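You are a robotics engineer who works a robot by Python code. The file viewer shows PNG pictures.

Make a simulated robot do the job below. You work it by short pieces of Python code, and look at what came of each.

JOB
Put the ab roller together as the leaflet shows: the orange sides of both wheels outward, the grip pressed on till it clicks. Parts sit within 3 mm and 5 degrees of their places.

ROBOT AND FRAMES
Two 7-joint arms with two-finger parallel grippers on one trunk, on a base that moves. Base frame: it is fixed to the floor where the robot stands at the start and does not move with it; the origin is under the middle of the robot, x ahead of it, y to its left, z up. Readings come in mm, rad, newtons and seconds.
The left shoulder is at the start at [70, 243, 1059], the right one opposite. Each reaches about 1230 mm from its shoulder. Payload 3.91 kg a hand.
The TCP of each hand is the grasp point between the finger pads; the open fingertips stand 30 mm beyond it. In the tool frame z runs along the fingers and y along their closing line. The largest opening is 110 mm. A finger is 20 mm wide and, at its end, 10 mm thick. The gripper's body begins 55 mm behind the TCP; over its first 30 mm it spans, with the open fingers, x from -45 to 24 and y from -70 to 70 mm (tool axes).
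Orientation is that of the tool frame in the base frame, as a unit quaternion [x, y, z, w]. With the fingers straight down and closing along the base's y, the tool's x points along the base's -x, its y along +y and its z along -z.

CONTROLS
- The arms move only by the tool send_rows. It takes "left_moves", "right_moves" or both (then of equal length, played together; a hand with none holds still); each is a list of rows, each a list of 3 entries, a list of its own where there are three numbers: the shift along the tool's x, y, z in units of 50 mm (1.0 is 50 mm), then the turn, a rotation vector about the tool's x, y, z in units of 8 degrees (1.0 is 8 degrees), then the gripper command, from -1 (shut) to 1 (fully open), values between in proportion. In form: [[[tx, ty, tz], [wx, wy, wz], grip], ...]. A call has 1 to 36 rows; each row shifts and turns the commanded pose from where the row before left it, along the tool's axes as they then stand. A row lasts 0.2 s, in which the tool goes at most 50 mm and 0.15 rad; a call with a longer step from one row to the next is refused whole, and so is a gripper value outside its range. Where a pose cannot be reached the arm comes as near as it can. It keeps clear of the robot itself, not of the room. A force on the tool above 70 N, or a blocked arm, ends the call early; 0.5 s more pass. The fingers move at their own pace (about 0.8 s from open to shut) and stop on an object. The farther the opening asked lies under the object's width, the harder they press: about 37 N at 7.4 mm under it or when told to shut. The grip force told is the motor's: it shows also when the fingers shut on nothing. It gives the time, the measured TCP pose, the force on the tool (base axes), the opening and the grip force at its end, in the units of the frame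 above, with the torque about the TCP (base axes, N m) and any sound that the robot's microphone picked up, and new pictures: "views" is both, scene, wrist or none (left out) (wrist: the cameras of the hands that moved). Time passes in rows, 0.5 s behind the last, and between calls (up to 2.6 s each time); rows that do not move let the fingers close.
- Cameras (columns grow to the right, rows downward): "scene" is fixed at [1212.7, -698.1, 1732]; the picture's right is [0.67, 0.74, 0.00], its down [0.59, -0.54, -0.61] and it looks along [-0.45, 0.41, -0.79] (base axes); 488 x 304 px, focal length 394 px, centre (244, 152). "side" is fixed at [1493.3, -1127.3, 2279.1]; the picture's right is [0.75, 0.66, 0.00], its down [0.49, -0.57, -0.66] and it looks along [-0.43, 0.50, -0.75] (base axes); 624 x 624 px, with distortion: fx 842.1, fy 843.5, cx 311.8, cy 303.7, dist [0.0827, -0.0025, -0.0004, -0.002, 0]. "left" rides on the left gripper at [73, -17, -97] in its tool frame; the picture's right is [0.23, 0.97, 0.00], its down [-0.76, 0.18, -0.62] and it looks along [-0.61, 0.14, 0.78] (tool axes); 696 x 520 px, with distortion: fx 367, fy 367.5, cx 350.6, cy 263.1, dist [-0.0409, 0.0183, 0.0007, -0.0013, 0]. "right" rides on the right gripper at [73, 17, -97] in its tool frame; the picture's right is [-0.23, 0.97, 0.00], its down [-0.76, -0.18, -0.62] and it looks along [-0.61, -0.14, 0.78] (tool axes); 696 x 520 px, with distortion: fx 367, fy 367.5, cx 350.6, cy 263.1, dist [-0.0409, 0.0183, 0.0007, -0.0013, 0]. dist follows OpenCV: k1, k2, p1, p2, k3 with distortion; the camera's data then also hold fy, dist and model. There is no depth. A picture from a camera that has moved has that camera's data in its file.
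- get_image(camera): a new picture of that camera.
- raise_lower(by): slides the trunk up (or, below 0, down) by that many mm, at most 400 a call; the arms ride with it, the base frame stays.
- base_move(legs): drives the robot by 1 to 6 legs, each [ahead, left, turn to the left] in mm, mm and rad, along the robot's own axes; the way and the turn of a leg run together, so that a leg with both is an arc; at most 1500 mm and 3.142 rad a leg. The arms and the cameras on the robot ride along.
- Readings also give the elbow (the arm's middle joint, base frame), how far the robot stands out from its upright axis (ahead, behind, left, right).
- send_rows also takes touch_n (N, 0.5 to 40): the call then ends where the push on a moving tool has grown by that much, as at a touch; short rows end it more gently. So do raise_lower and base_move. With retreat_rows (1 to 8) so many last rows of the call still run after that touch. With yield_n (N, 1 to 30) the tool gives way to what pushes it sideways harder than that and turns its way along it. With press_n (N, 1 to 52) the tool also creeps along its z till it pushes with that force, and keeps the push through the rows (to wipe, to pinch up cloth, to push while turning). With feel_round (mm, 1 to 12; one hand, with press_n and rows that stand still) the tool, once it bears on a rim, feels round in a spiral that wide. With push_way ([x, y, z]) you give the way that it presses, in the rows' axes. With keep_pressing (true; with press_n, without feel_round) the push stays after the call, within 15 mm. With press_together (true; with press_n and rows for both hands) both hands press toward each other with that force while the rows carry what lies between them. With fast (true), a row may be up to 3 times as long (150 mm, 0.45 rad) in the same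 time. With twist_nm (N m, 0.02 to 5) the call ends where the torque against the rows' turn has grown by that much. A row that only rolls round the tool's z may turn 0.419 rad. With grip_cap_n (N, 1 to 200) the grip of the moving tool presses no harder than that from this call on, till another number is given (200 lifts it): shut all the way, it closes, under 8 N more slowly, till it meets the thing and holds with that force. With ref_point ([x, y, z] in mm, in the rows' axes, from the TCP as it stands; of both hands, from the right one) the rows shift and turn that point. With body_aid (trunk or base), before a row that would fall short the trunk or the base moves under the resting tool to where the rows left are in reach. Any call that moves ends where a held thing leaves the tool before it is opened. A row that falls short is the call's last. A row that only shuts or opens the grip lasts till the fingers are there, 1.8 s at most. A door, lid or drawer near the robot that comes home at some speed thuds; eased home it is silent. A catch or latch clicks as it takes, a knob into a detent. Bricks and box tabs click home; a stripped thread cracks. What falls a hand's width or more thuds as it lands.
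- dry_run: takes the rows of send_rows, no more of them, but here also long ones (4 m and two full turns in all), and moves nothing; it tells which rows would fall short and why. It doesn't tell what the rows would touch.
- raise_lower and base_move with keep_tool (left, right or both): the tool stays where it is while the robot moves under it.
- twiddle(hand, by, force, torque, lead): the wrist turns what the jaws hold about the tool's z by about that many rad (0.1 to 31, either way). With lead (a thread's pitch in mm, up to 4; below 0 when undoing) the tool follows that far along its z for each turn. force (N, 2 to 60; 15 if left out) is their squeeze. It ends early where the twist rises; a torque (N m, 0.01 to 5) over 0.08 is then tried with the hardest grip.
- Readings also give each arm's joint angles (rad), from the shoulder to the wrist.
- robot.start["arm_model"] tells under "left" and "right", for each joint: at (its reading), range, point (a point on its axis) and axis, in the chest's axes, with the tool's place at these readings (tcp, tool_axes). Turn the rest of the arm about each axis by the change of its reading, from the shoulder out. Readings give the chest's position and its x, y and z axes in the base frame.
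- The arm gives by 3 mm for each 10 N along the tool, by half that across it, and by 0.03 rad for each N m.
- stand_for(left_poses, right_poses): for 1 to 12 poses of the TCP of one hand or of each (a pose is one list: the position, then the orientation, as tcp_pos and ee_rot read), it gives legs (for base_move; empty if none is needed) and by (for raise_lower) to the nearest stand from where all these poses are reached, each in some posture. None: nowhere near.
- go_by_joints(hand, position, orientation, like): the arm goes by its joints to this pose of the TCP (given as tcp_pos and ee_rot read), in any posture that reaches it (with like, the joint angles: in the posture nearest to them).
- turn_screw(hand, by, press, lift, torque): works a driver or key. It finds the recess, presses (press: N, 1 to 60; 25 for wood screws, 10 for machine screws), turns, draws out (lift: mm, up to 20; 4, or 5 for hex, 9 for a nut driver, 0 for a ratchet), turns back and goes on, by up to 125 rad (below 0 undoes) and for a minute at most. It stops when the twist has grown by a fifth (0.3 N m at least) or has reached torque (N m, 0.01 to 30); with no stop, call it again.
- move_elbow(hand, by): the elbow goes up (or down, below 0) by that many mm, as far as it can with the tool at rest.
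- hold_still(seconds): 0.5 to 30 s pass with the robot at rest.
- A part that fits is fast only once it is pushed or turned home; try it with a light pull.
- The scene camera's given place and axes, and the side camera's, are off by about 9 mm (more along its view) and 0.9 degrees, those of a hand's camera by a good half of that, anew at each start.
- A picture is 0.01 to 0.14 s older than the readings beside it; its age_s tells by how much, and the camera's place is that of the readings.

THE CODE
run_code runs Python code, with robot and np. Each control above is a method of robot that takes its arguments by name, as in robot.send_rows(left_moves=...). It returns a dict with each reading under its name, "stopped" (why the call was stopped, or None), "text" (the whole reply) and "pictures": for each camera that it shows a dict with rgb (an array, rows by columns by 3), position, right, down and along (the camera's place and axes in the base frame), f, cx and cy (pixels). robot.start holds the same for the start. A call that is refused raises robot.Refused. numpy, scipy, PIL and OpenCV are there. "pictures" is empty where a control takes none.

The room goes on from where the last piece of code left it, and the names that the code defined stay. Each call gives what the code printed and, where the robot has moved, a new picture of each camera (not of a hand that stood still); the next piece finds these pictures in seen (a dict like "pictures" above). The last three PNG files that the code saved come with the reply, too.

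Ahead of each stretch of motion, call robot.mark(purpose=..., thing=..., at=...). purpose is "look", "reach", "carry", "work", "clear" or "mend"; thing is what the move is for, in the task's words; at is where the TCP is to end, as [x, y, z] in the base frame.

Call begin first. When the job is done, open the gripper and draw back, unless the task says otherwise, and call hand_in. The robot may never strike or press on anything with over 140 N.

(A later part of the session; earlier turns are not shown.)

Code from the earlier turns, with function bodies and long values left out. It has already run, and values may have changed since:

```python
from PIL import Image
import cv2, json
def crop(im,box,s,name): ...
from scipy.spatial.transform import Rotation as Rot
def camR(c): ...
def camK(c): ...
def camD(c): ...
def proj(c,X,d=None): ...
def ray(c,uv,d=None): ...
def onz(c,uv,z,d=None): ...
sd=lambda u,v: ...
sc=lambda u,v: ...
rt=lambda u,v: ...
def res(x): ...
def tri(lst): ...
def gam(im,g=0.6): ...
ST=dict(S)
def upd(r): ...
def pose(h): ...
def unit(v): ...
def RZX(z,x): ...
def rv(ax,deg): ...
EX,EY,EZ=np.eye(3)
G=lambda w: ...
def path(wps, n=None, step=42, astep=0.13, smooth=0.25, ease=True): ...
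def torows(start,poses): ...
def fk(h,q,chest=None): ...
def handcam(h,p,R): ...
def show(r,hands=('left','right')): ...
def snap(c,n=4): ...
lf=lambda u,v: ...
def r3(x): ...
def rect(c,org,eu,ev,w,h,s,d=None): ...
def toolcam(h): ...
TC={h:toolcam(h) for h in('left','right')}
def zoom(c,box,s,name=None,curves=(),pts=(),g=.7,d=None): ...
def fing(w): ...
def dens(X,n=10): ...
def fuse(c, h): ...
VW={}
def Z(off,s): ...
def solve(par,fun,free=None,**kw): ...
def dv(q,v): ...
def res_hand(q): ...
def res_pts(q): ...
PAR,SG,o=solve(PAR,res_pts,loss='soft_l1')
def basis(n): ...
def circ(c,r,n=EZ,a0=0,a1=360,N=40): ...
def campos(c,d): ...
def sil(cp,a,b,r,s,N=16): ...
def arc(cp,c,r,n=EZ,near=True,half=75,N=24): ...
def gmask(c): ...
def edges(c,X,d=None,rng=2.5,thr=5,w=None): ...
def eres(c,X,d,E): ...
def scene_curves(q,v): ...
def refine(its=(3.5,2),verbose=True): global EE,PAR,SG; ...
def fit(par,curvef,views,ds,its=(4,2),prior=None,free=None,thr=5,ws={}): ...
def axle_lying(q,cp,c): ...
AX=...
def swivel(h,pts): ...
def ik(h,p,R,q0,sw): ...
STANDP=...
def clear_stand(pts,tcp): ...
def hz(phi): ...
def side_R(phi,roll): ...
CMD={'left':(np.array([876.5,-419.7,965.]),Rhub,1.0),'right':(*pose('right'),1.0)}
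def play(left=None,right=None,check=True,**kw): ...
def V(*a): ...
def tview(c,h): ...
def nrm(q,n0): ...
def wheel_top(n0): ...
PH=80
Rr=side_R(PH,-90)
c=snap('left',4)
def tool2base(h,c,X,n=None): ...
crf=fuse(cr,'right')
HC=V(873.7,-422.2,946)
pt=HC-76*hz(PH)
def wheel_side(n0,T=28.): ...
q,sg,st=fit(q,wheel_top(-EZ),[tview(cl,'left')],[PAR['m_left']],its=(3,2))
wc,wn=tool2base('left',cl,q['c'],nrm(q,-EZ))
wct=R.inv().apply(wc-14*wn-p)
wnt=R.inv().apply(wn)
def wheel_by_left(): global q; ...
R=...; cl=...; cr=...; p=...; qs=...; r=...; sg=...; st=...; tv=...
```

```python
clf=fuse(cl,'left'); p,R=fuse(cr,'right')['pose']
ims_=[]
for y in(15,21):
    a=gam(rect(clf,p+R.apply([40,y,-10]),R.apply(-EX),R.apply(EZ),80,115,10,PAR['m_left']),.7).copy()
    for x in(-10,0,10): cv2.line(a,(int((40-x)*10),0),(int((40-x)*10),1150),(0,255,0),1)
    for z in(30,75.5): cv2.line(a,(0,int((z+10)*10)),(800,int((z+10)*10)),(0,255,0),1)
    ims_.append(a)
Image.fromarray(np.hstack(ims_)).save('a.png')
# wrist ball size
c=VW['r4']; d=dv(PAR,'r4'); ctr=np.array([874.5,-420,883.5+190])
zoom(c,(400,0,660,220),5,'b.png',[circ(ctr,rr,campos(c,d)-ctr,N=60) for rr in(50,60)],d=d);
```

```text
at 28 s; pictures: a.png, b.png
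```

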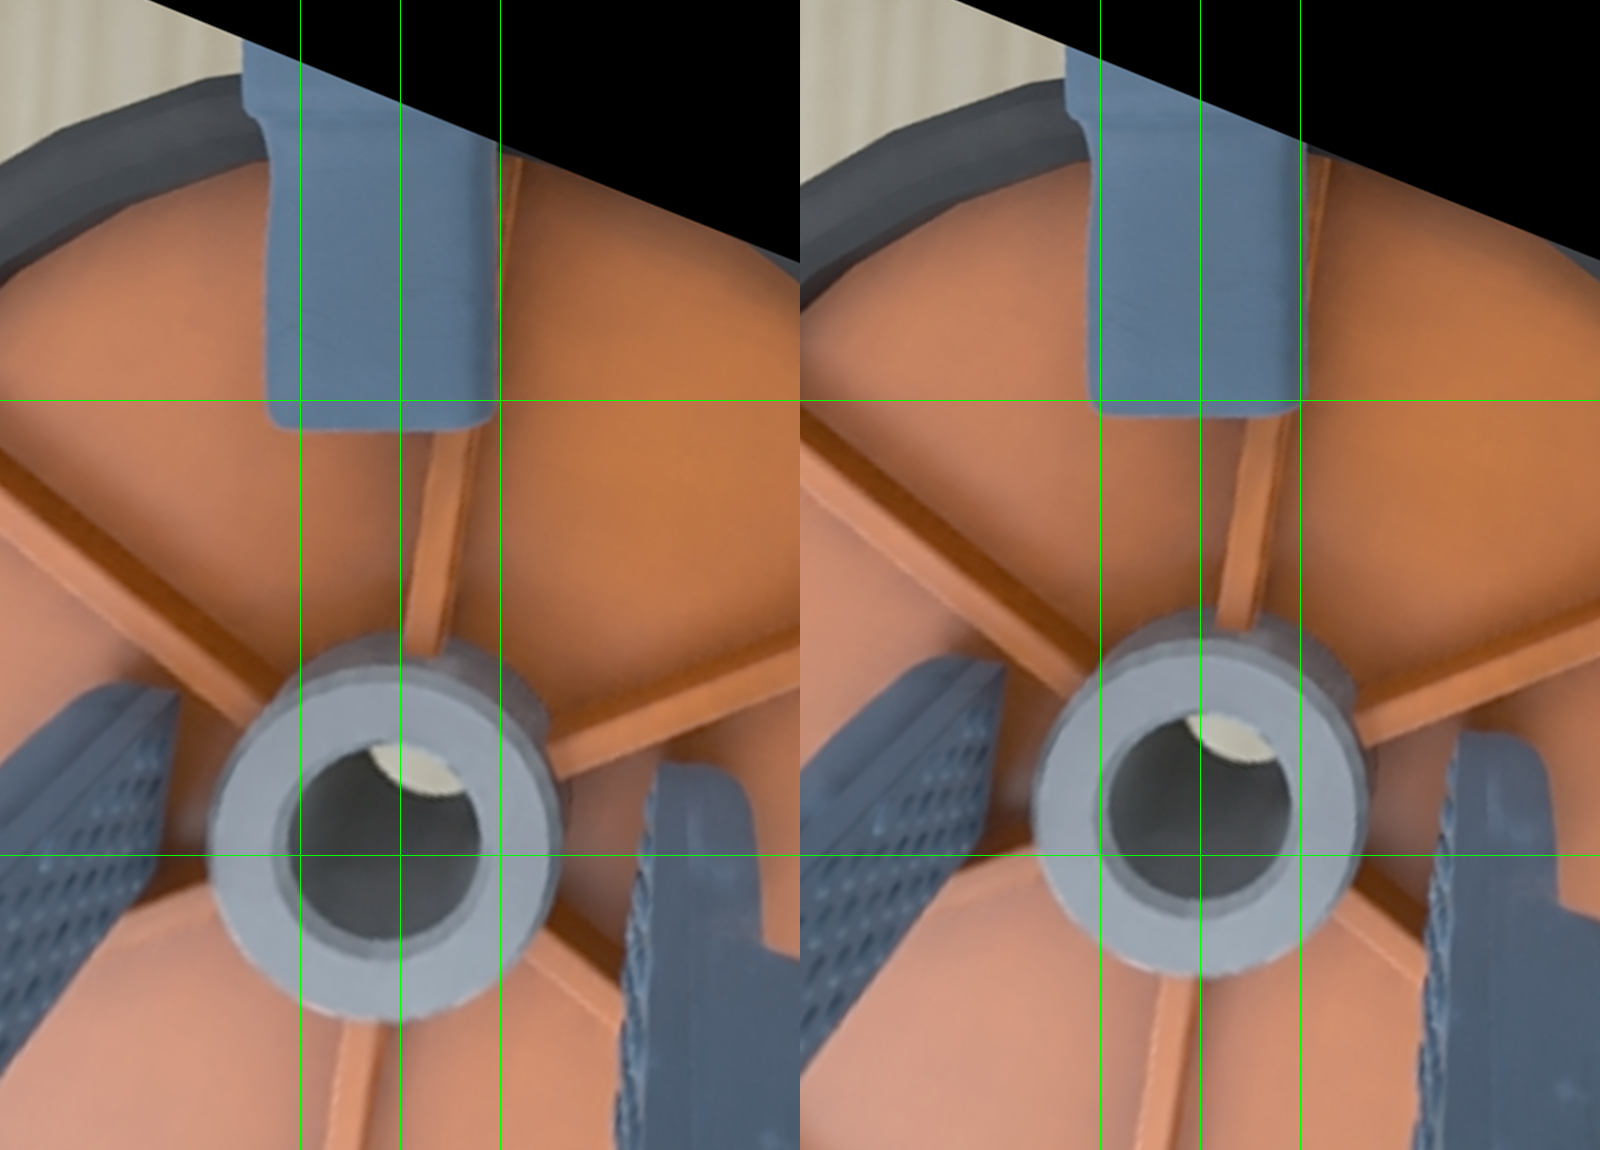

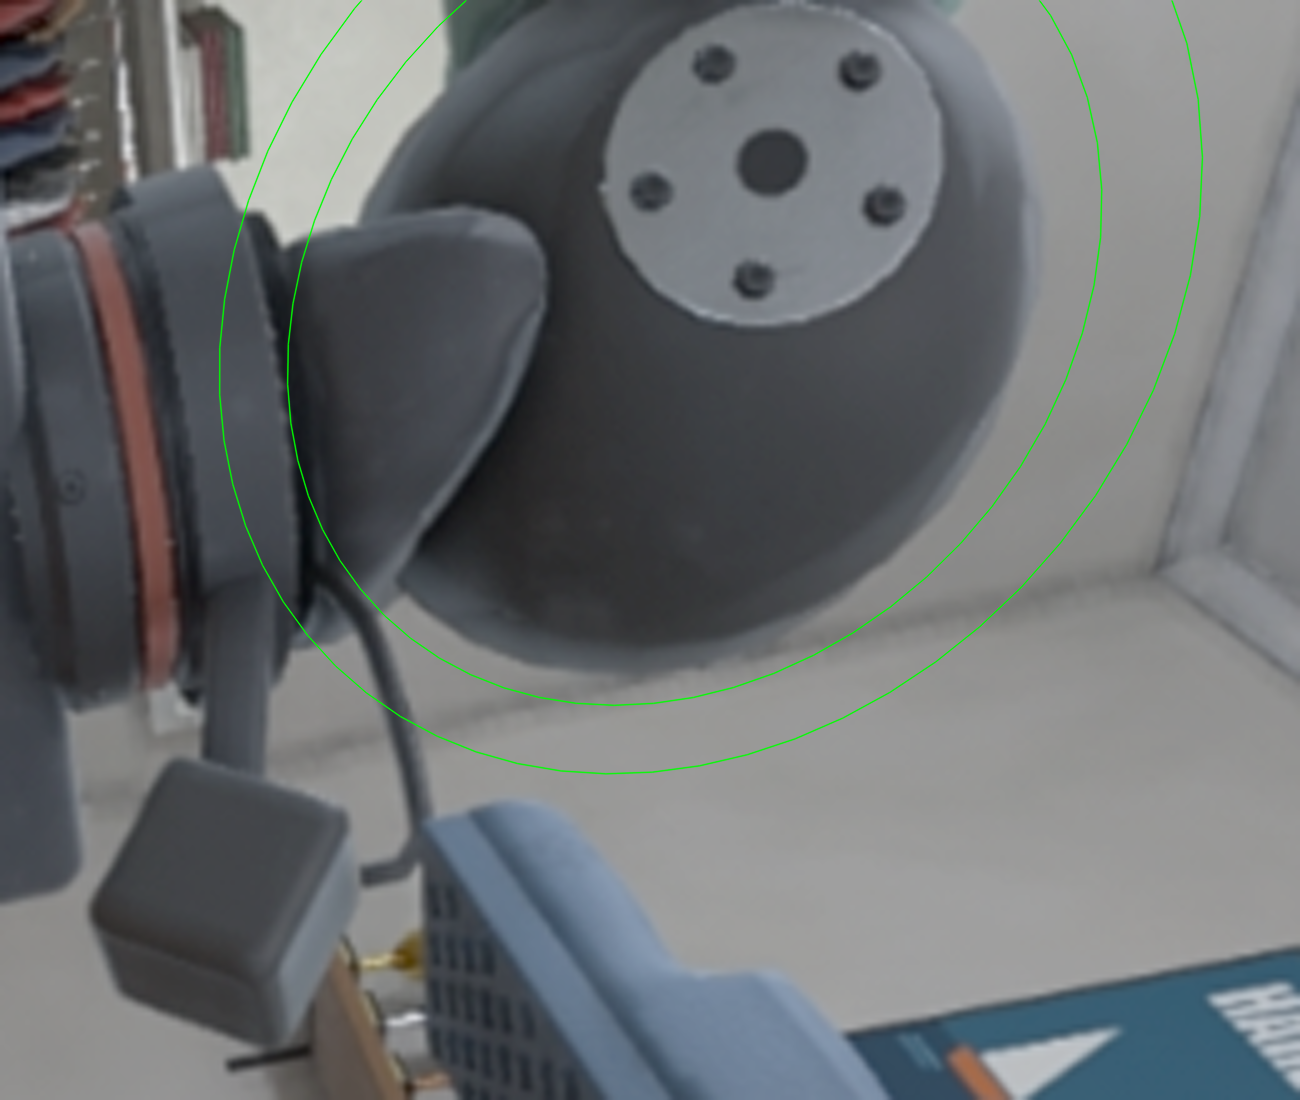

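```python
vs=['side','scene','r0','r1','l2','l3','r3','l4']
AX,sg,st=fit(AX,axle_lying,[VW[v] for v in vs],[dv(PAR,v) for v in vs],its=(3,2,1.5)); print(AX,np.degrees(AX['a']),st[-1])
def boxpts(lo,hi,s=8):
    g=[np.linspace(a,b,max(2,int((b-a)/s)+1)) for a,b in zip(lo,hi)]; X=np.stack(np.meshgrid(*g),-1).reshape(-1,3)
    return X[(np.isclose(X,lo)|np.isclose(X,hi)).any(1)]
def cylpts(a,n,L,r,s=6):
    a=V(*a); n=unit(n); N=max(8,int(6.3*r/s))
    return np.concatenate([circ(a+n*t,r,n,N=N) for t in np.linspace(0,L,max(2,int(L/s)))]+[circ(a+n*t,rr,n,N=N) for t in(0,L) for rr in np.arange(1,r,s*1.5)])
def handpts(h,w):
    s=-1 if h=='left' else 1; u=np.random.default_rng(0).normal(size=(300,3)); u/=np.linalg.norm(u,axis=1)[:,None]
    X=[boxpts((-24,-70,-100),(24,70,-55)),boxpts((-47,-18,-100),(-24,18,-55)),cylpts((0,0,-150),EZ,50,38),u*45+[0,0,-190],u[:150]*21+V(73,17*s,-97)-10*TC[h]['along']]
    for k in(1,-1): X+=[boxpts((-10,w/2,0),(10,w/2+10,30),5)*[1,k,1],boxpts((-10,w/2,-55),(10,w/2+16,0),5)*[1,k,1]]
    return np.concatenate(X)
from scipy.spatial import cKDTree
BZ=830.
an=V(np.sin(AX['a'][0]),-np.cos(AX['a'][0]),0); au=np.cross(EZ,an)
STAT={'stand':STANDP,'w2':cylpts((*PAR['W2'],BZ),EZ,30,80),'sp':cylpts((*PAR['SP'][:2],BZ),EZ,25,16),'grip':cylpts((*PAR['GR'][:2],BZ),EZ,105,17),
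 'cr1':boxpts((-26,-7,0),(26,7,28))+[*(AX['f']+145*an)[:2],BZ],'cr2':boxpts((-32,-7,0),(32,7,30))+[*(AX['f']-80*an)[:2],BZ]}
def gaps(L=None,Rr_=None,hl=None,hr=None,wl=None,wr=None,skip=()):
    n=len(L or Rr_); L=L or [CMD['left']]*n; Rr_=Rr_ or [CMD['right']]*n; best={}
    def put(k,d,i):
        if k not in best or d<best[k][0]: best[k]=(round(float(d)),i)
    for i in range(n):
        B={}
        for h,w,held,wd in(('left',L[i],hl,wl),('right',Rr_[i],hr,wr)):
            B[h]=w[0]+w[1].apply(handpts(h,max((w[2]+1)*55,wd or 0)))
            if held is not None: B[h+'*']=w[0]+w[1].apply(held)
        for k,X in B.items():
            T=cKDTree(X); put(k+'-board',X[:,2].min()-BZ,i)
            for s,Y in STAT.items():
                if s not in skip: put(k+'-'+s,T.query(Y)[0].min(),i)
            if k[0]=='l':
                for k2 in B:
                    if k2[0]=='r': put(k+'-'+k2,T.query(B[k2])[0].min(),i)
    print({k:v for k,v in best.items() if v[0]<45})
W1t=V(0.8,0,74.8); WHL=cylpts(W1t-15*EY,EY,30,80)
tl=np.radians(12); zt=-EZ*np.cos(tl)+au*np.sin(tl); Rax=RZX(zt,an); DA=15.; XF=32.
pax=AX['f']-XF*an-DA*zt; print(pax,au)
pl0=CMD['left'][0]
Lp=path([CMD['left'],(pl0+[0,0,32],CMD['left'][1],G(52)),(pl0+[-55,100,40],rv(EY,-5)*CMD['left'][1],G(52)),(pax-85*zt,Rax,G(52))],n=9,smooth=.08)
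pr0=CMD['right'][0]; Wwait=V(868,-430,1100)
Rp=path([CMD['right'],(Wwait-75*hz(88),side_R(88,-90)*rv(EZ,-179.9),-1)],n=24)
Rp=[(p,side_R(80+8*(i+1)/24,-90-180*t),-1) for i,((p,_,_),t) in enumerate(zip(Rp,np.cumsum([.5]+[1]*22+[.5])/23))]
Rp=[CMD['right']]*7+Rp; Lp2=Lp+[Lp[-1]]*(len(Rp)-len(Lp))
gaps(Lp2[2:],Rp[2:],hr=WHL,wr=30)
print([np.round(a[0]) for a in Lp])
print(robot.dry_run(left_moves=torows(CMD['left'],Lp2),right_moves=torows(CMD['right'],Rp))['text'])
```

```text
{'f': array([ 761.74, -249.82,  856.31]), 'a': array([-0.07]), 'dim': array([179.43, 103.68,   9.51,  17.02,  21.09])} [-4.27] {'a1': (15, 0.23), 'a-1': (13, 0.19), 'tip': (4, 0.79), 'fl': (15, 0.46)}
[ 761.01 -217.67  870.98] [ 1.   -0.07  0.  ]
{'left-right*': (24, 0)}
[array([ 872., -422., 1000.]), array([ 861., -402., 1015.]), array([ 844., -370., 1018.]), array([ 826., -338., 1020.]), array([ 808., -309., 1013.]), array([ 790., -283.,  997.]), array([ 771., -256.,  980.]), array([ 753., -230.,  963.]), array([ 743., -216.,  954.])]
every row is in reach
at 28 s; pictures: scene, side
```

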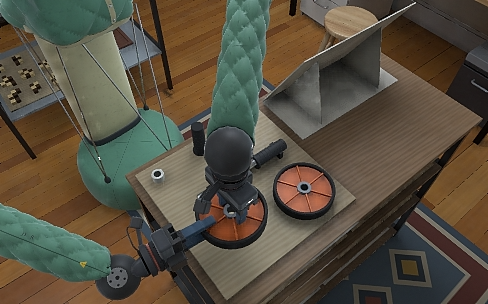

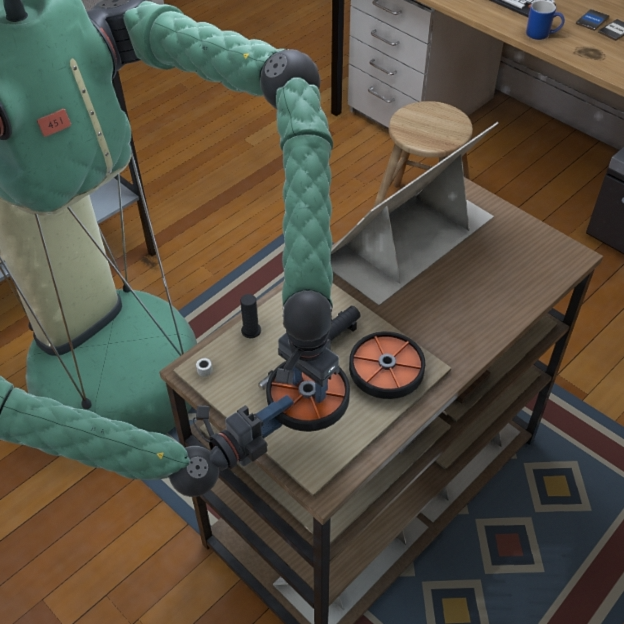

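```python
robot.mark(purpose='reach',thing='axle',at=[float(a) for a in pax])
r=play(left=Lp)
def armcheck(h='left'):
    t,T,pts,_=fk(h,ST[h+'_joint angles']); off=pose(h)[0]-t; print(h,'swivel',round(swivel(h,pts),1),'stand',round(clear_stand(pts+off,t+off))); return swivel(h,pts)
sw=armcheck()
q_,e=ik('left',pax,Rax,ST['left_joint angles'],sw); t,T,pts,_=fk('left',q_); print('at grasp',q_,clear_stand(pts,t))
cl=snap('left',6); clf=fuse(cl,'left')
def axle_near(q,cp,c):
    f=q['f']; n=nrm(q,q['n0']); C={}
    for s in(1,-1):
        C['g%d'%s]=sil(cp,f-12*n,f-68*n,17,s); C['a%d'%s]=sil(cp,f+10*n,f+170*n,q['ra'][0],s,60)
    C['end']=arc(cp,f-104.5*n,17,n,near=True,half=60,N=14)
    C['fl']=arc(cp,f,21.7,n,near=False,half=100,N=50)
    return C
qa,sg,st=fit({'f':AX['f'],'t':[0,0],'n0':an,'ra':[9.3]},axle_near,[clf],[PAR['m_left']],its=(4,2),free=['f','t','ra'],prior=lambda q:[(q['f'][2]-856.3)/1,q['t'][0]/.01,q['t'][1]/.003]); print(qa,sg,st)
zoom(clf,(200,0,520,340),4,'a.png',axle_near(qa,campos(clf,PAR['m_left']),0).values(),d=PAR['m_left']);
```

```text
stopped: None t 30.1
left [ 744.2 -218.3  954.9] F [0.4, 0.2, -0.4] T [0.02, -0.02, -0.04] w 50.2 g 0.2 elb [475.0, 162.4, 1368.5] q [1.944, 0.476, -2.218, 1.761, -1.504, 0.965, -0.44]
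right [ 860.7 -498.2  946.3] F [0.0, -0.2, -0.7] T [-0.15, 0.06, -0.02] w 29.6 g 37.0 elb [413.0, -895.6, 1120.5] q [1.372, 0.778, -1.766, 1.297, 0.243, 0.902, 2.686]
   left joints allow a turn about the tool's z of : [2.443, -3.491]
   left fused [ 744.53 -218.21  955.23] off plan [ 1.14 -1.86  1.1 ] [-0.21  0.05 -0.33]
left swivel 32.0 stand 135
at grasp [ 1.82  0.44 -2.23  1.66 -1.58  0.92 -0.44] 93.18549147691729
{'f': array([ 762.3 , -249.38,  855.85]), 't': array([-0.,  0.]), 'n0': array([-0.07, -1.  ,  0.  ]), 'ra': array([9.63])} {'f': array([0.07, 0.1 , 0.37]), 't': array([0., 0.]), 'ra': array([0.08])} [{'g1': (16, 0.27), 'a1': (12, 0.07), 'g-1': (15, 0.18), 'a-1': (8, 0.09), 'end': (14, 0.17), 'fl': (36, 0.19)}]
at 30 s; pictures: scene, left, side, a.png
```

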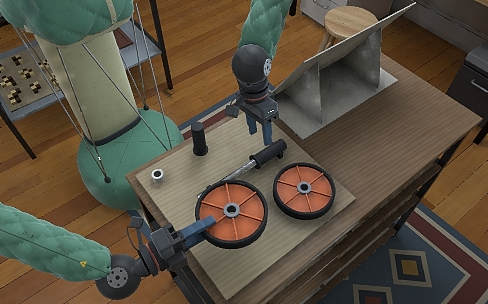

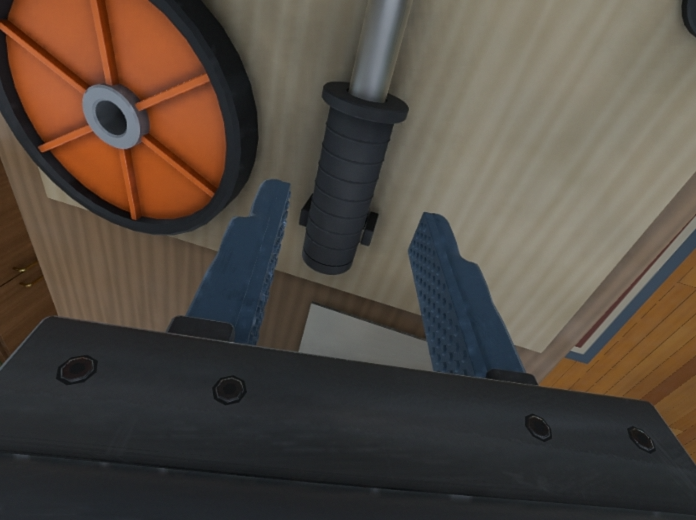

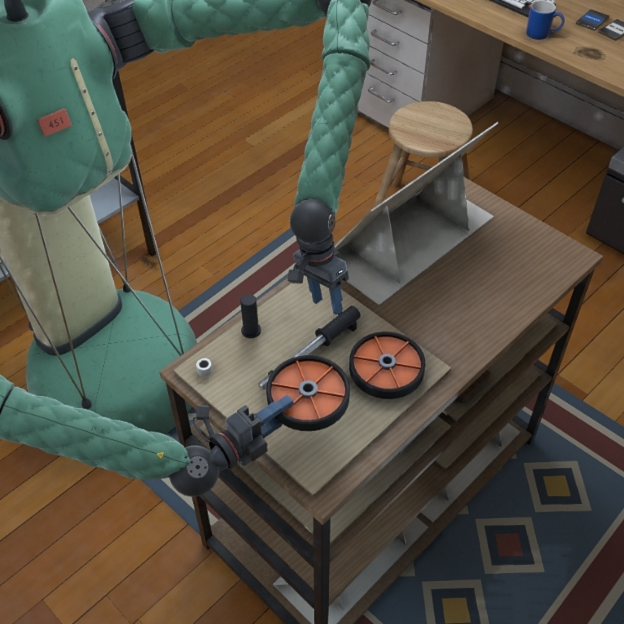

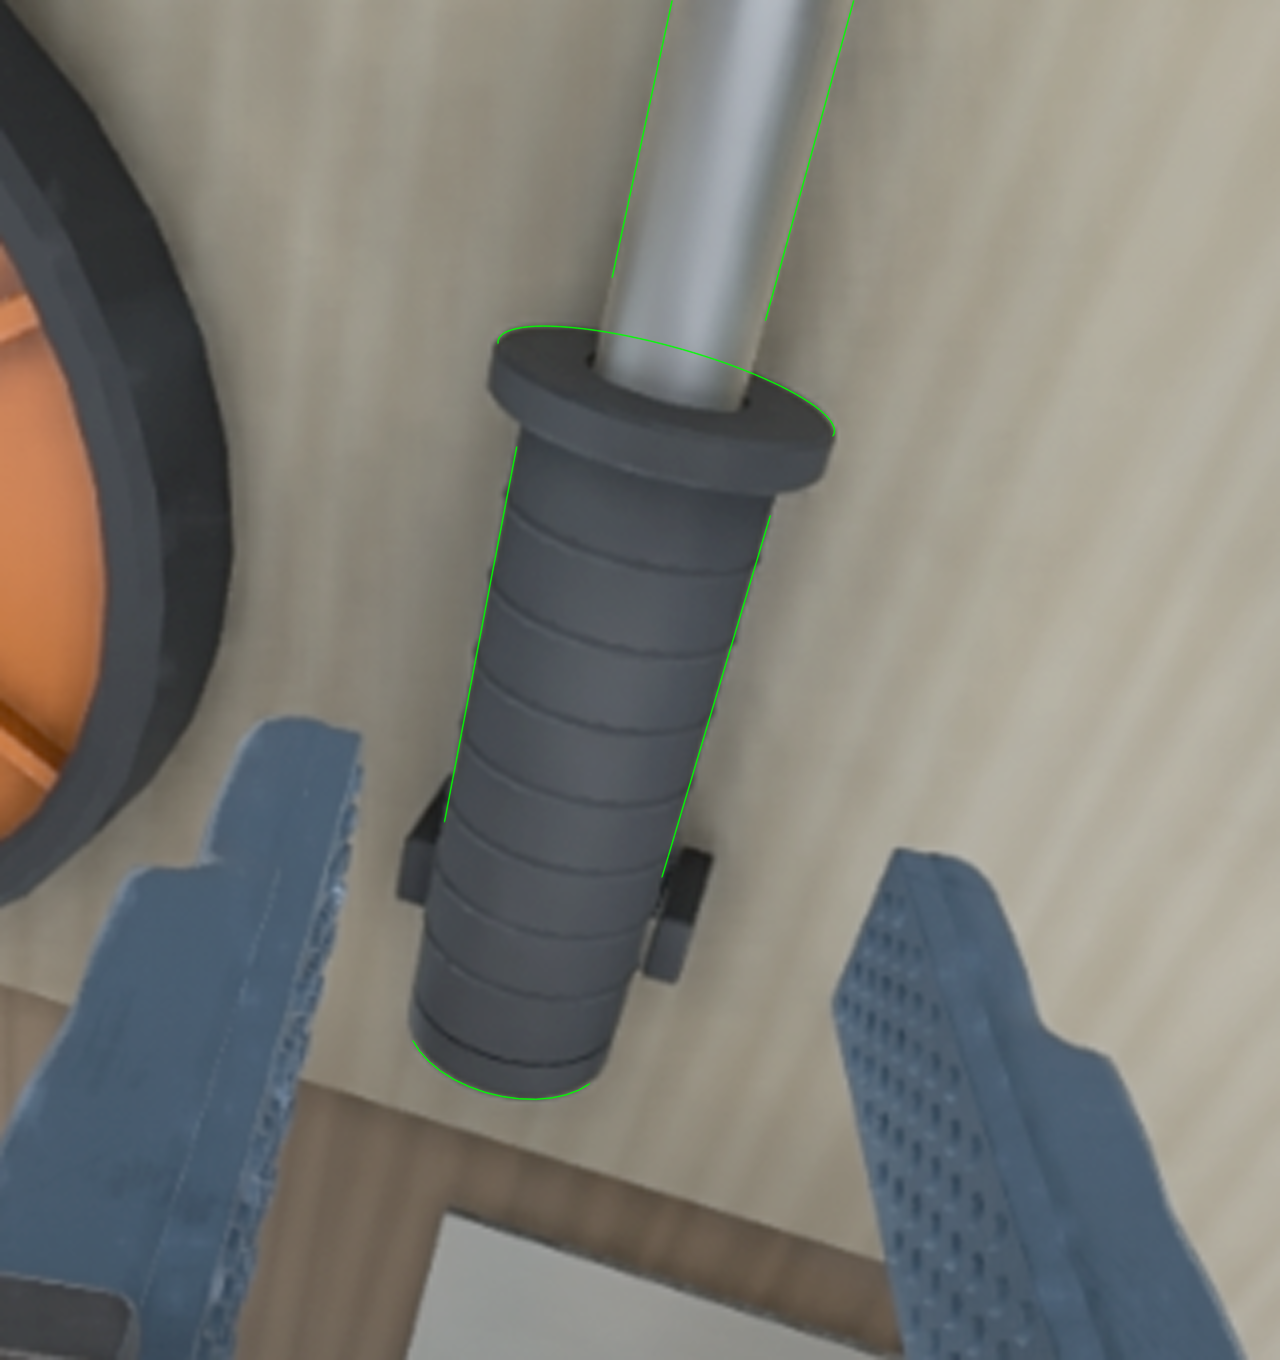

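```python
CMD['left']=(*clf['pose'],G(50))
pax=V(762.2,-249.5,856)-XF*an-DA*zt
pl=path([CMD['left'],(pax,Rax,G(50))],n=5)
r=play(left=pl+[(pax,Rax,G(50)),(pax,Rax,-1),(pax,Rax,-1)])
armcheck()
def axle_inhand(q,cp,c):
    n=nrm(q,EX); f=q['f']; C={}
    for s in(1,-1): C['a%d'%s]=sil(cp,f+6*n,f+60*n,9.4,s,40); C['g%d'%s]=sil(cp,f-10*n,f-20*n,17,s,8); C['h%d'%s]=sil(cp,f-50*n,f-95*n,17,s,16)
    C['fl']=arc(cp,f,21.7,n,near=False,half=100,N=50)
    return C
cl=snap('left',6); AXref=cl; tv=tview(cl,'left')
qi,sg,st=fit({'f':[XF,0,DA],'t':[0,0]},axle_inhand,[tv],[PAR['m_left']],its=(6,3,2),prior=lambda q:q['t']/.005); print(qi,st)
zoom(tv,(200,0,520,370),3.5,'a.png',axle_inhand(qi,campos(tv,PAR['m_left']),0).values(),d=PAR['m_left']);
```

```text
stopped: None t 32.4
left [ 760.4 -214.5  869.5] F [0.2, 0.2, -0.7] T [0.23, -0.04, -0.04] w 33.0 g 37.0 elb [496.1, 162.2, 1300.1] q [1.798, 0.466, -2.196, 1.686, -1.625, 0.944, -0.419]
right [ 860.8 -497.8  946.3] F [0.6, -0.2, -0.1] T [-0.15, 0.02, -0.01] w 29.6 g 37.1 elb [412.8, -894.9, 1123.8] q [1.372, 0.777, -1.765, 1.297, 0.243, 0.902, 2.684]
   left_mean force : [-0.15, 0.14, 0.48]
   right_mean force : [-0.11, 0.11, -0.05]
   left joints allow a turn about the tool's z of : [2.443, -3.491]
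   left fused [ 760.73 -213.96  870.2 ] off plan [-0.74  3.39 -0.48] [ 0.2  -0.18  0.05]
left swivel 29.7 stand 89
{'f': array([35.5 , -0.12, 12.96]), 't': array([ 0., -0.])} [{'a1': (25, 0.09), 'g1': (5, 0.62), 'a-1': (13, 0.16), 'g-1': (3, 0.72), 'h-1': (12, 0.21), 'fl': (25, 0.45)}]
at 32 s; pictures: scene, left, side, a.png
```

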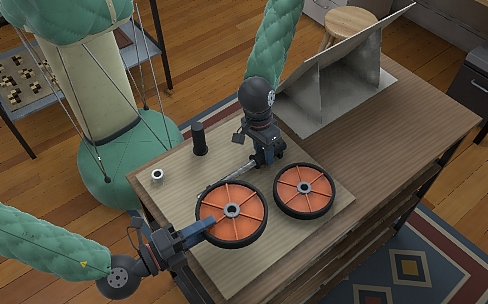

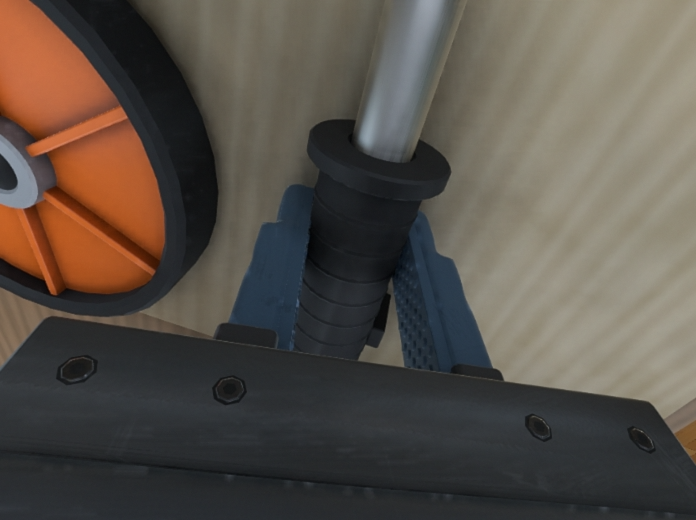

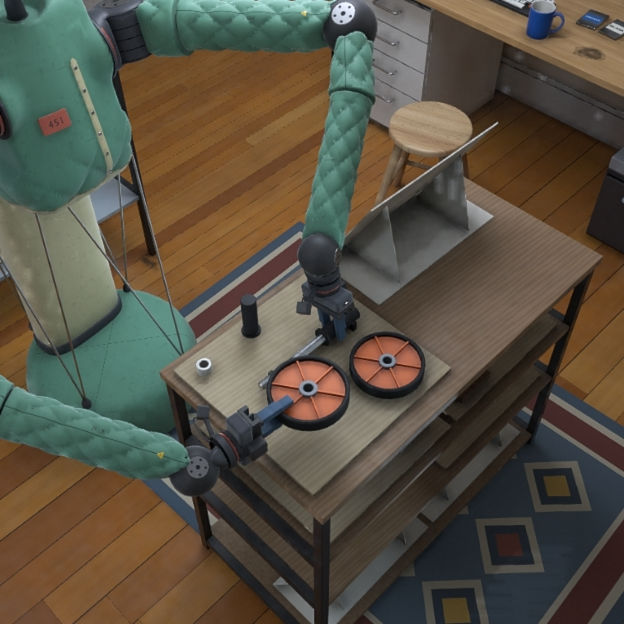

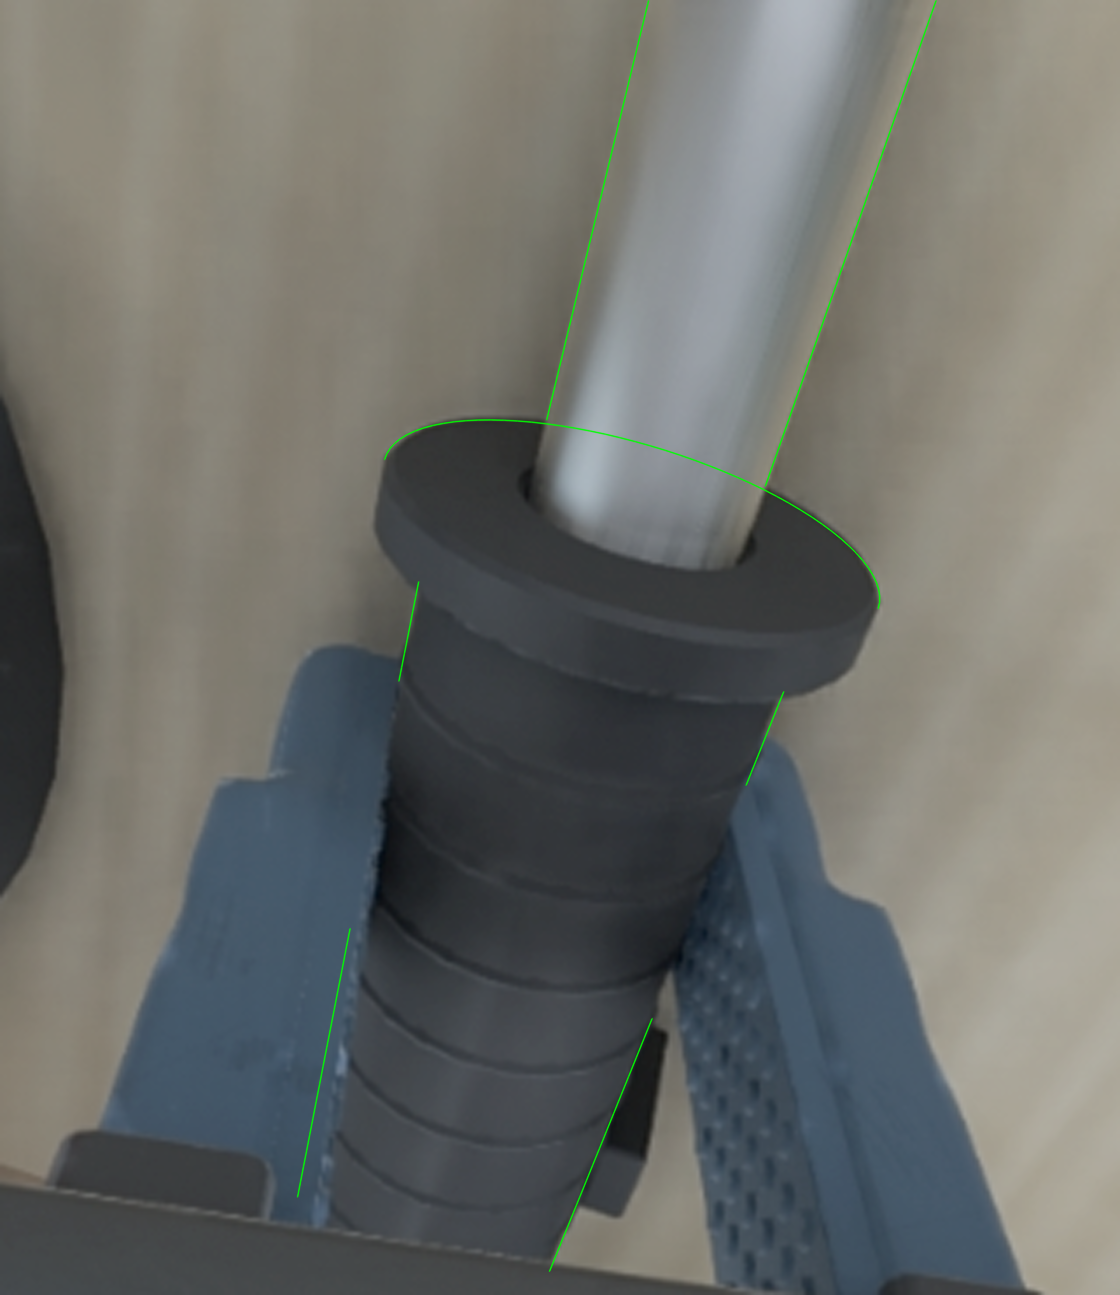

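```python
CMD['left']=((fuse(cl,'left')['pose'][0]+pax)/2+V(-.3,.5,-.3),Rax,-1)
XF,DA=35.5,13.3
AXP=np.concatenate([cylpts((XF-105,0,DA),EX,105,17),cylpts((XF-6,0,DA),EX,6,22),cylpts((XF,0,DA),EX,180,9.5)])
Apos=V(712,-178,BZ); Rhold=RZX(EX,EZ); phold=Apos+[0,0,105-XF]-DA*EX
q0=np.array(ST['left_joint angles']); t,T,_,_=fk('left',q0); off=CMD['left'][0]-t; Roff=Rax*Rot.from_matrix(T).inv(); print(off,np.degrees(Roff.as_rotvec()))
qa_,e1=ik('left',CMD['left'][0]+[0,0,55]-off,Roff.inv()*Rax,q0,29)
qb_,e2=ik('left',phold+[0,0,45]-off,Roff.inv()*Rhold,[1.5,.65,-2.15,2.03,-.4,-1.5,-1.05],24); print(qa_,qb_,e1,e2)
J=[]
for s in np.linspace(0,1,24):
    t,T,pts,_=fk('left',qa_+(qb_-qa_)*s); J.append((t+off,Roff*Rot.from_matrix(T),-1))
    if len(J)%3==1: print(J[-1][0],T[:,2],'tip',J[-1][0]+J[-1][1].apply([XF+180,0,DA]),'end',J[-1][0]+J[-1][1].apply([XF-105,0,DA]),round(clear_stand(pts,t)))
print(sum((J[i][1].inv()*J[i+1][1]).magnitude() for i in range(23)),(Rax.inv()*Rhold).magnitude())
p0=CMD['left'][0]
pre=[(p0+[0,0,z],Rax,-1) for z in(6,24)]
LA=pre+J+[(phold+[0,0,20],Rhold,-1),(phold+[0,0,10],Rhold,-1)]
print('A',robot.dry_run(left_moves=torows(CMD['left'],LA))['text']); gaps(LA[2:],hl=AXP,hr=WHL,wl=34,wr=30)
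LB=pre+path([pre[-1],(p0+[0,0,55],Rax,-1),(phold+[0,0,55],Rhold,-1),(phold+[0,0,10],Rhold,-1)],smooth=.1)
print('B',len(LB),robot.dry_run(left_moves=torows(CMD['left'],LB))['text']); gaps(LB[2:],hl=AXP,hr=WHL,wl=34,wr=30)
```

```text
[ 5.44 -5.09 -3.18] [-0.06  0.53 -0.01]
[ 1.86  0.48 -2.17  1.71 -1.57  0.99 -0.45] [ 1.63  0.64 -2.23  2.1  -0.32 -1.54 -1.02] 2.2737367544323206e-13 2.2737367544323206e-13
[ 760.8  -215.16  925.13] [ 0.22 -0.01 -0.98] tip [ 747.5  -430.27  912.12] end [ 768.74 -146.06  912.12] 110
[ 728.08 -276.8   907.05] [ 0.17 -0.36 -0.92] tip [ 705.32 -482.2   969.58] end [ 738.2  -216.92  870.72] 109
[ 705.09 -325.87  912.4 ] [ 0.18 -0.64 -0.75] tip [ 687.95 -499.29 1039.87] end [ 713.61 -281.25  858.15] 112
[ 696.61 -354.21  931.44] [ 0.27 -0.81 -0.51] tip [ 692.11 -482.09 1105.35] end [ 702.73 -327.29  866.29] 117
[ 701.41 -356.97  952.61] [ 0.44 -0.85 -0.28] tip [ 708.51 -436.19 1153.34] end [ 706.82 -346.42  882.85] 124
[ 712.73 -333.41  966.12] [ 0.65 -0.75 -0.1 ] tip [ 725.57 -370.63 1178.41] end [ 720.02 -334.64  895.75] 133
[ 720.41 -286.9   966.86] [ 0.85 -0.53 -0.  ] tip [ 733.25 -295.97 1182.2 ] end [ 731.17 -293.33  897.22] 144
[ 714.22 -224.27  955.69] [ 0.97 -0.23  0.02] tip [ 725.8  -222.34 1171.28] end [ 727.61 -228.88  886.36] 144
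2.554776798394294 2.0183786231983376
A left hand would fall short: row 23, 24, 25, 26 (row 23: the arm would meet the robot's body; short by 4.0 mm and 0.017 rad; another posture of the arm reaches the last pose; with body_aid the robot looks for a place from which the rows are in reach)
{'left-board': (32, 25), 'left-grip': (1, 9), 'left-cr2': (40, 0), 'left*-board': (10, 25), 'left*-cr1': (35, 12), 'left*-cr2': (7, 25), 'left*-right*': (40, 0)}
B 21 left hand would fall short: row 14, 15, 16, 17, 18, 19, 20 (row 14: joint 5 at its end (1 is at the shoulder); short by 5.0 mm and 0.105 rad; another posture of the arm reaches the last pose; with body_aid the robot looks for a place from which the rows are in reach)
{'left-board': (32, 18), 'left-stand': (37, 10), 'left-cr2': (32, 0), 'left*-board': (10, 18), 'left*-cr1': (33, 0), 'left*-cr2': (7, 18), 'left*-right*': (9, 3)}
at 32 s; pictures: scene, side
```

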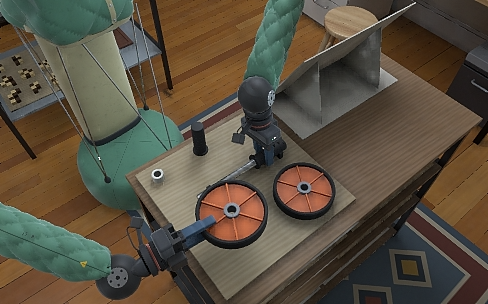

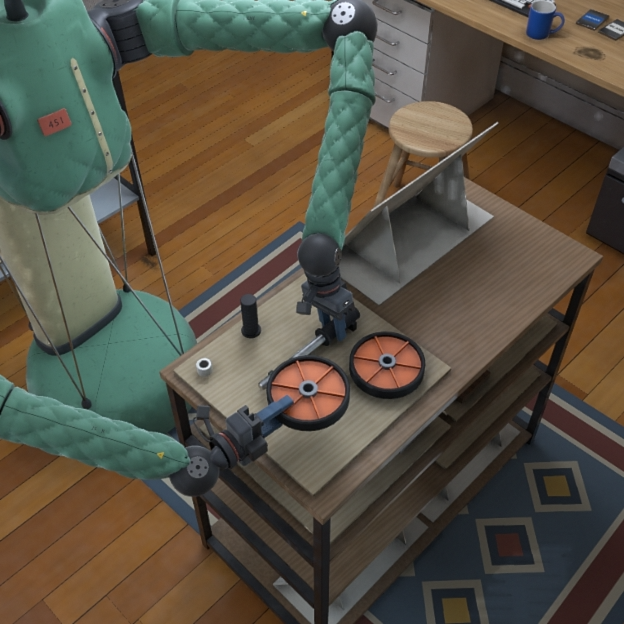

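```python
def swing(A,head,sw=26,n=22,bulge=V(0,70,75),zend=10):
    Rh=RZX(hz(head),EZ); ph=A+[0,0,105-XF]-DA*hz(head)
    qb,e2=ik('left',ph+[0,0,45]-off,Roff.inv()*Rh,[1.5,.65,-2.15,2.03,-.4,-1.2,-1.05],sw); J=[]; cs=[]
    for s in np.linspace(0,1,n):
        t,T,pts,_=fk('left',qa_+(qb-qa_)*s); b=bulge*np.sin(np.pi*s); J.append((t+off+b,Roff*Rot.from_matrix(T),-1)); pts[5]+=b; cs.append(clear_stand(pts+off,t+off+b))
    return pre+J+[(ph+[0,0,22],Rh,-1),(ph+[0,0,zend],Rh,-1)],qb,min(cs)
for head in(-10,-20,-30,-40):
    Lx,qb,cs=swing(V(708,-205,BZ),head,bulge=V(0,0,70),zend=-2)
    print(head,qb,round(cs),robot.dry_run(left_moves=torows(CMD['left'],Lx))['text']); gaps(Lx[2:],hl=AXP,hr=WHL,wl=34,wr=30)
```

```text
-10 [ 1.66  0.63 -2.27  2.11 -0.41 -1.39 -0.98] 109 left hand would fall short: row 23, 24 (row 23: the arm would meet the robot's body; short by 15.0 mm and 0.07 rad; another posture of the arm reaches the last pose; with body_aid the robot looks for a place from which the rows are in reach)
{'left-board': (20, 23), 'left-grip': (21, 19), 'left-cr2': (29, 23), 'left*-board': (-2, 23), 'left*-cr2': (23, 23), 'left*-right*': (40, 0)}
-20 [ 1.67  0.7  -2.28  2.1  -0.56 -1.19 -0.94] 109 every row is in reach
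{'left-board': (20, 23), 'left-stand': (43, 22), 'left-grip': (32, 18), 'left-cr2': (29, 23), 'left*-board': (-2, 23), 'left*-cr2': (22, 22), 'left*-right*': (40, 0)}
-30 [ 1.67  0.76 -2.28  2.08 -0.72 -0.99 -0.85] 97 every row is in reach
{'left-board': (20, 23), 'left-stand': (29, 21), 'left-grip': (44, 9), 'left-cr2': (30, 23), 'left*-board': (-2, 23), 'left*-cr2': (23, 23), 'left*-right*': (40, 0)}
-40 [ 1.67  0.8  -2.27  2.04 -0.94 -0.8  -0.69] 74 every row is in reach
{'left-board': (20, 23), 'left-stand': (18, 21), 'left-cr2': (30, 23), 'left*-board': (-2, 23), 'left*-cr2': (22, 23), 'left*-right*': (40, 0)}
at 32 s; pictures: scene, side
```

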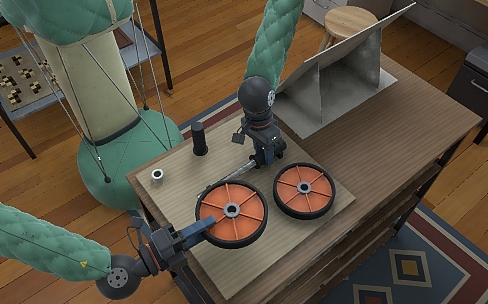

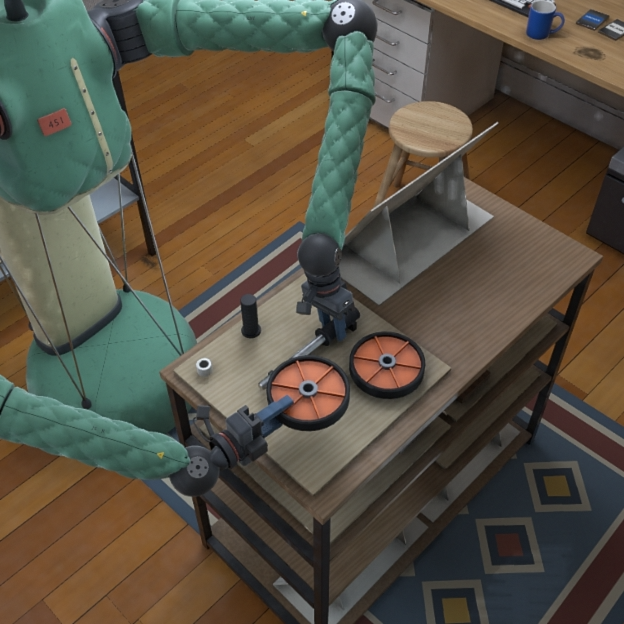

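```python
Apos=V(708,-205,BZ); HEAD=-25
Lx,qb,cs=swing(Apos,HEAD,bulge=V(0,20,80),zend=10); print(qb,cs)
for k in(6,10,13,16,20,26):
    base=torows(CMD['left'],Lx[:k])
    d=robot.dry_run(left_moves=base+[[[0,0,0],[0,0,1.6/np.radians(8)],-1]]+[[[0,0,0],[0,0,.15/np.radians(8)],-1]]*9)
    print(k,d['text'][:200])
    s=np.clip((k-3)/21,0,1); print('   expected j7',(qa_+(qb-qa_)*s)[6])
```

```text
[ 1.67  0.73 -2.28  2.09 -0.64 -1.09 -0.9 ] 106.36270926412578
6 left hand would fall short: row 14, 15, 16 (row 14: joint 7 at its end (1 is at the shoulder); short by 1.0 mm and 0.14 rad; another posture of the arm reaches the last pose; with body_aid the robot l
   expected j7 -0.5123105797525787
10 left hand would fall short: row 18, 19, 20 (row 18: joint 7 at its end (1 is at the shoulder); short by 0.0 mm and 0.14 rad; another posture of the arm reaches the last pose; with body_aid the robot l
   expected j7 -0.5984015782053658
13 every row is in reach
   expected j7 -0.6629698270449561
16 every row is in reach
   expected j7 -0.7275380758845464
20 every row is in reach
   expected j7 -0.8136290743373336
26 every row is in reach
   expected j7 -0.8997200727901207
at 32 s; pictures: scene, side
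```

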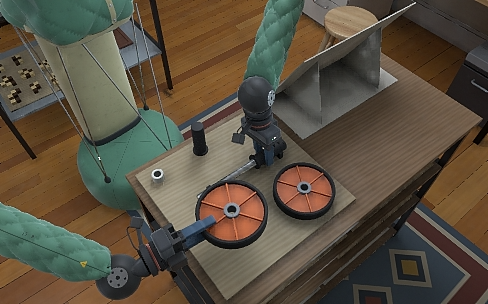

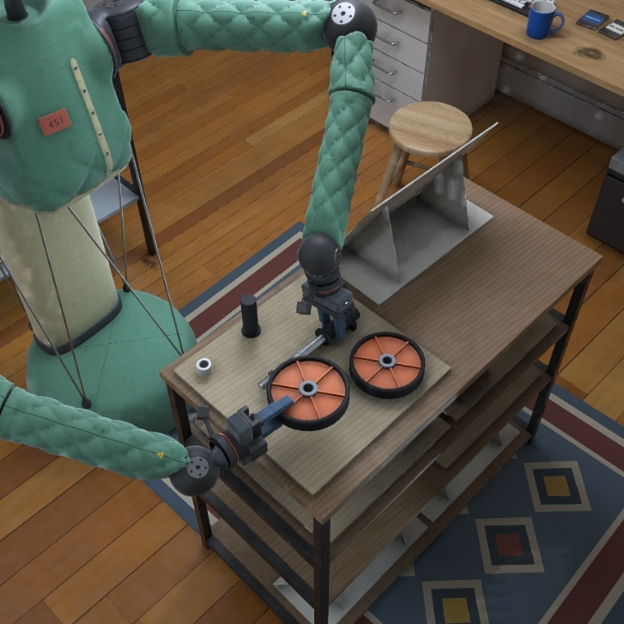

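```python
import re
def probe7(h,poses):
    base=torows(CMD[h],poses); n=min(10,36-len(base))-1; lo=0.; stp=6.1/n
    for it in range(2):
        d=robot.dry_run(**{h+'_moves':base+[[[0,0,0],[0,0,-lo/np.radians(8)],-1]]+[[[0,0,0],[0,0,-stp/np.radians(8)],-1]]*n})['text']
        m=re.search(r'\(row (\d+): (.*?); short by ([\d.]+) mm and ([\d.]+) rad',d)
        if not m: return 'none',d
        k=int(m.group(1))-len(base)-1
        if k<1: return 'early',d[:160]
        ang=lo+k*stp-float(m.group(4)); lo=lo+(k-1)*stp; stp=stp/(n-1)
        if lo>3.1: break
    return round(3.0-ang,2),m.group(2)
for k in(10,12,13,14,16,18,20,23,26):
    out=[]
    for sw in(45,25,0,-30):
        q_,e=ik('left',Lx[k-1][0]-off,Roff.inv()*Lx[k-1][1],qa_+(qb-qa_)*np.clip((k-3)/21,0,1),sw); out.append(q_[4:])
    print(k,probe7('left',Lx[:k]),*out)
```

```text
10 (-1.95, 'joint 3, 7 at its end (1 is at the shoulder)') [-0.26  0.19 -1.4 ] [-1.19  0.4  -0.63] [-1.55  0.76 -0.5 ] [-1.81  1.19 -0.56]
12 (-2.82, 'joint 3, 7 at its end (1 is at the shoulder)') [ 0.92  0.17 -2.52] [-1.09  0.21 -0.68] [-1.55  0.57 -0.43] [-1.79  1.01 -0.49]
13 ('none', 'every row is in reach') [ 23.37  -0.22 -24.93] [-1.05  0.11 -0.69] [-1.59  0.47 -0.37] [-1.8   0.92 -0.45]
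14 (-0.91, "the arm would meet the robot's body") [-1.49 -0.29 -0.04] [-1.32  0.01 -0.4 ] [-1.68  0.38 -0.25] [-1.83  0.82 -0.4 ]
16 (-0.84, "the arm would meet the robot's body") [-1.17 -0.47 -0.3 ] [-0.89 -0.2  -0.78] [ 0.97 -0.24 -2.88] [ 1.18 -0.65 -3.38]
18 (-0.77, "the arm would meet the robot's body") [-0.97 -0.66 -0.44] [-0.82 -0.42 -0.82] [ 0.07 -0.25 -1.96] [ 0.91 -0.51 -3.11]
20 (-0.65, "the arm would meet the robot's body") [-0.83 -0.86 -0.53] [-0.75 -0.64 -0.85] [-0.38 -0.42 -1.5 ] [ 0.46 -0.44 -2.68]
23 (-0.61, "the arm would meet the robot's body") [-0.65 -1.16 -0.62] [-0.67 -0.97 -0.9 ] [-0.59 -0.74 -1.32] [-0.23 -0.54 -2.05]
26 (-0.65, "the arm would meet the robot's body") [-0.62 -1.28 -0.63] [-0.69 -1.09 -0.9 ] [-0.69 -0.84 -1.26] [-0.48 -0.58 -1.85]
at 32 s; pictures: scene, side
```

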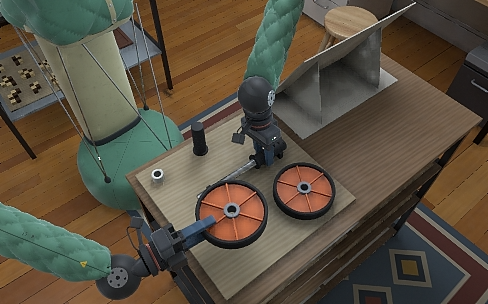

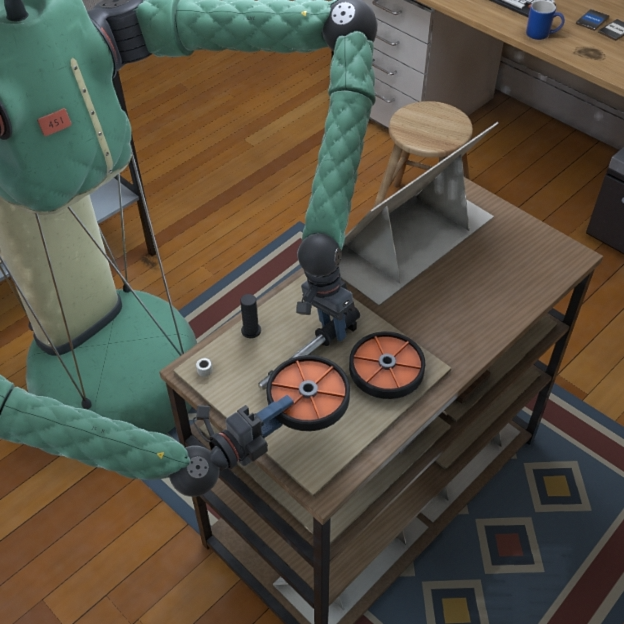

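```python
Rhold=RZX(hz(HEAD),EZ); phold=Apos+[0,0,105-XF]-DA*hz(HEAD)
for lift,zend in((V(-15,10,130),70),(V(-15,20,140),90),(V(-10,20,160),70),(V(-15,20,150),110)):
    qa2,e1=ik('left',p0+lift-off,Roff.inv()*Rax,q0,32)
    qb2,e2=ik('left',phold+[0,0,zend]-off,Roff.inv()*Rhold,qb,24); J=[];cs=[]
    for s in np.linspace(0,1,20):
        t,T,pts,_=fk('left',qa2+(qb2-qa2)*s); J.append((t+off,Roff*Rot.from_matrix(T),-1)); cs.append(clear_stand(pts+off,t+off))
    X=np.array([j[0] for j in J]); u=unit(X[-1]-X[0]); dev=np.linalg.norm(np.cross(X-X[0],u),axis=1).max()
    print(lift,zend,qa2,qb2,round(min(cs)),'dev',round(dev),'zmin',X[:,2].min()); gaps(J,hl=AXP,hr=WHL,wl=34,wr=30)
```

```text
[-15.  10. 130.] 70 [ 2.    0.5  -2.21  1.77 -1.45  1.   -0.48] [ 1.68  0.76 -2.24  2.12 -0.6  -1.06 -0.94] 112 dev 113 zmin 960.2552726013078
{'left-stand': (39, 19), 'left-grip': (30, 9), 'left*-grip': (43, 9)}
[-15.  20. 140.] 90 [ 2.02  0.52 -2.22  1.78 -1.44  1.01 -0.5 ] [ 1.72  0.76 -2.24  2.14 -0.57 -1.05 -0.95] 115 dev 108 zmin 973.8474946007756
{'left-stand': (42, 19), 'left-grip': (40, 8)}
[-10.  20. 160.] 70 [ 2.04  0.52 -2.21  1.76 -1.41  1.03 -0.52] [ 1.68  0.76 -2.24  2.12 -0.6  -1.06 -0.94] 112 dev 109 zmin 969.5000000000001
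{'left-stand': (39, 19), 'left-grip': (40, 14)}
[-15.  20. 150.] 110 [ 2.03  0.52 -2.21  1.78 -1.43  1.02 -0.5 ] [ 1.75  0.77 -2.24  2.15 -0.54 -1.04 -0.96] 119 dev 108 zmin 986.9237946600972
{}
at 32 s; pictures: none, as the robot has not moved
```

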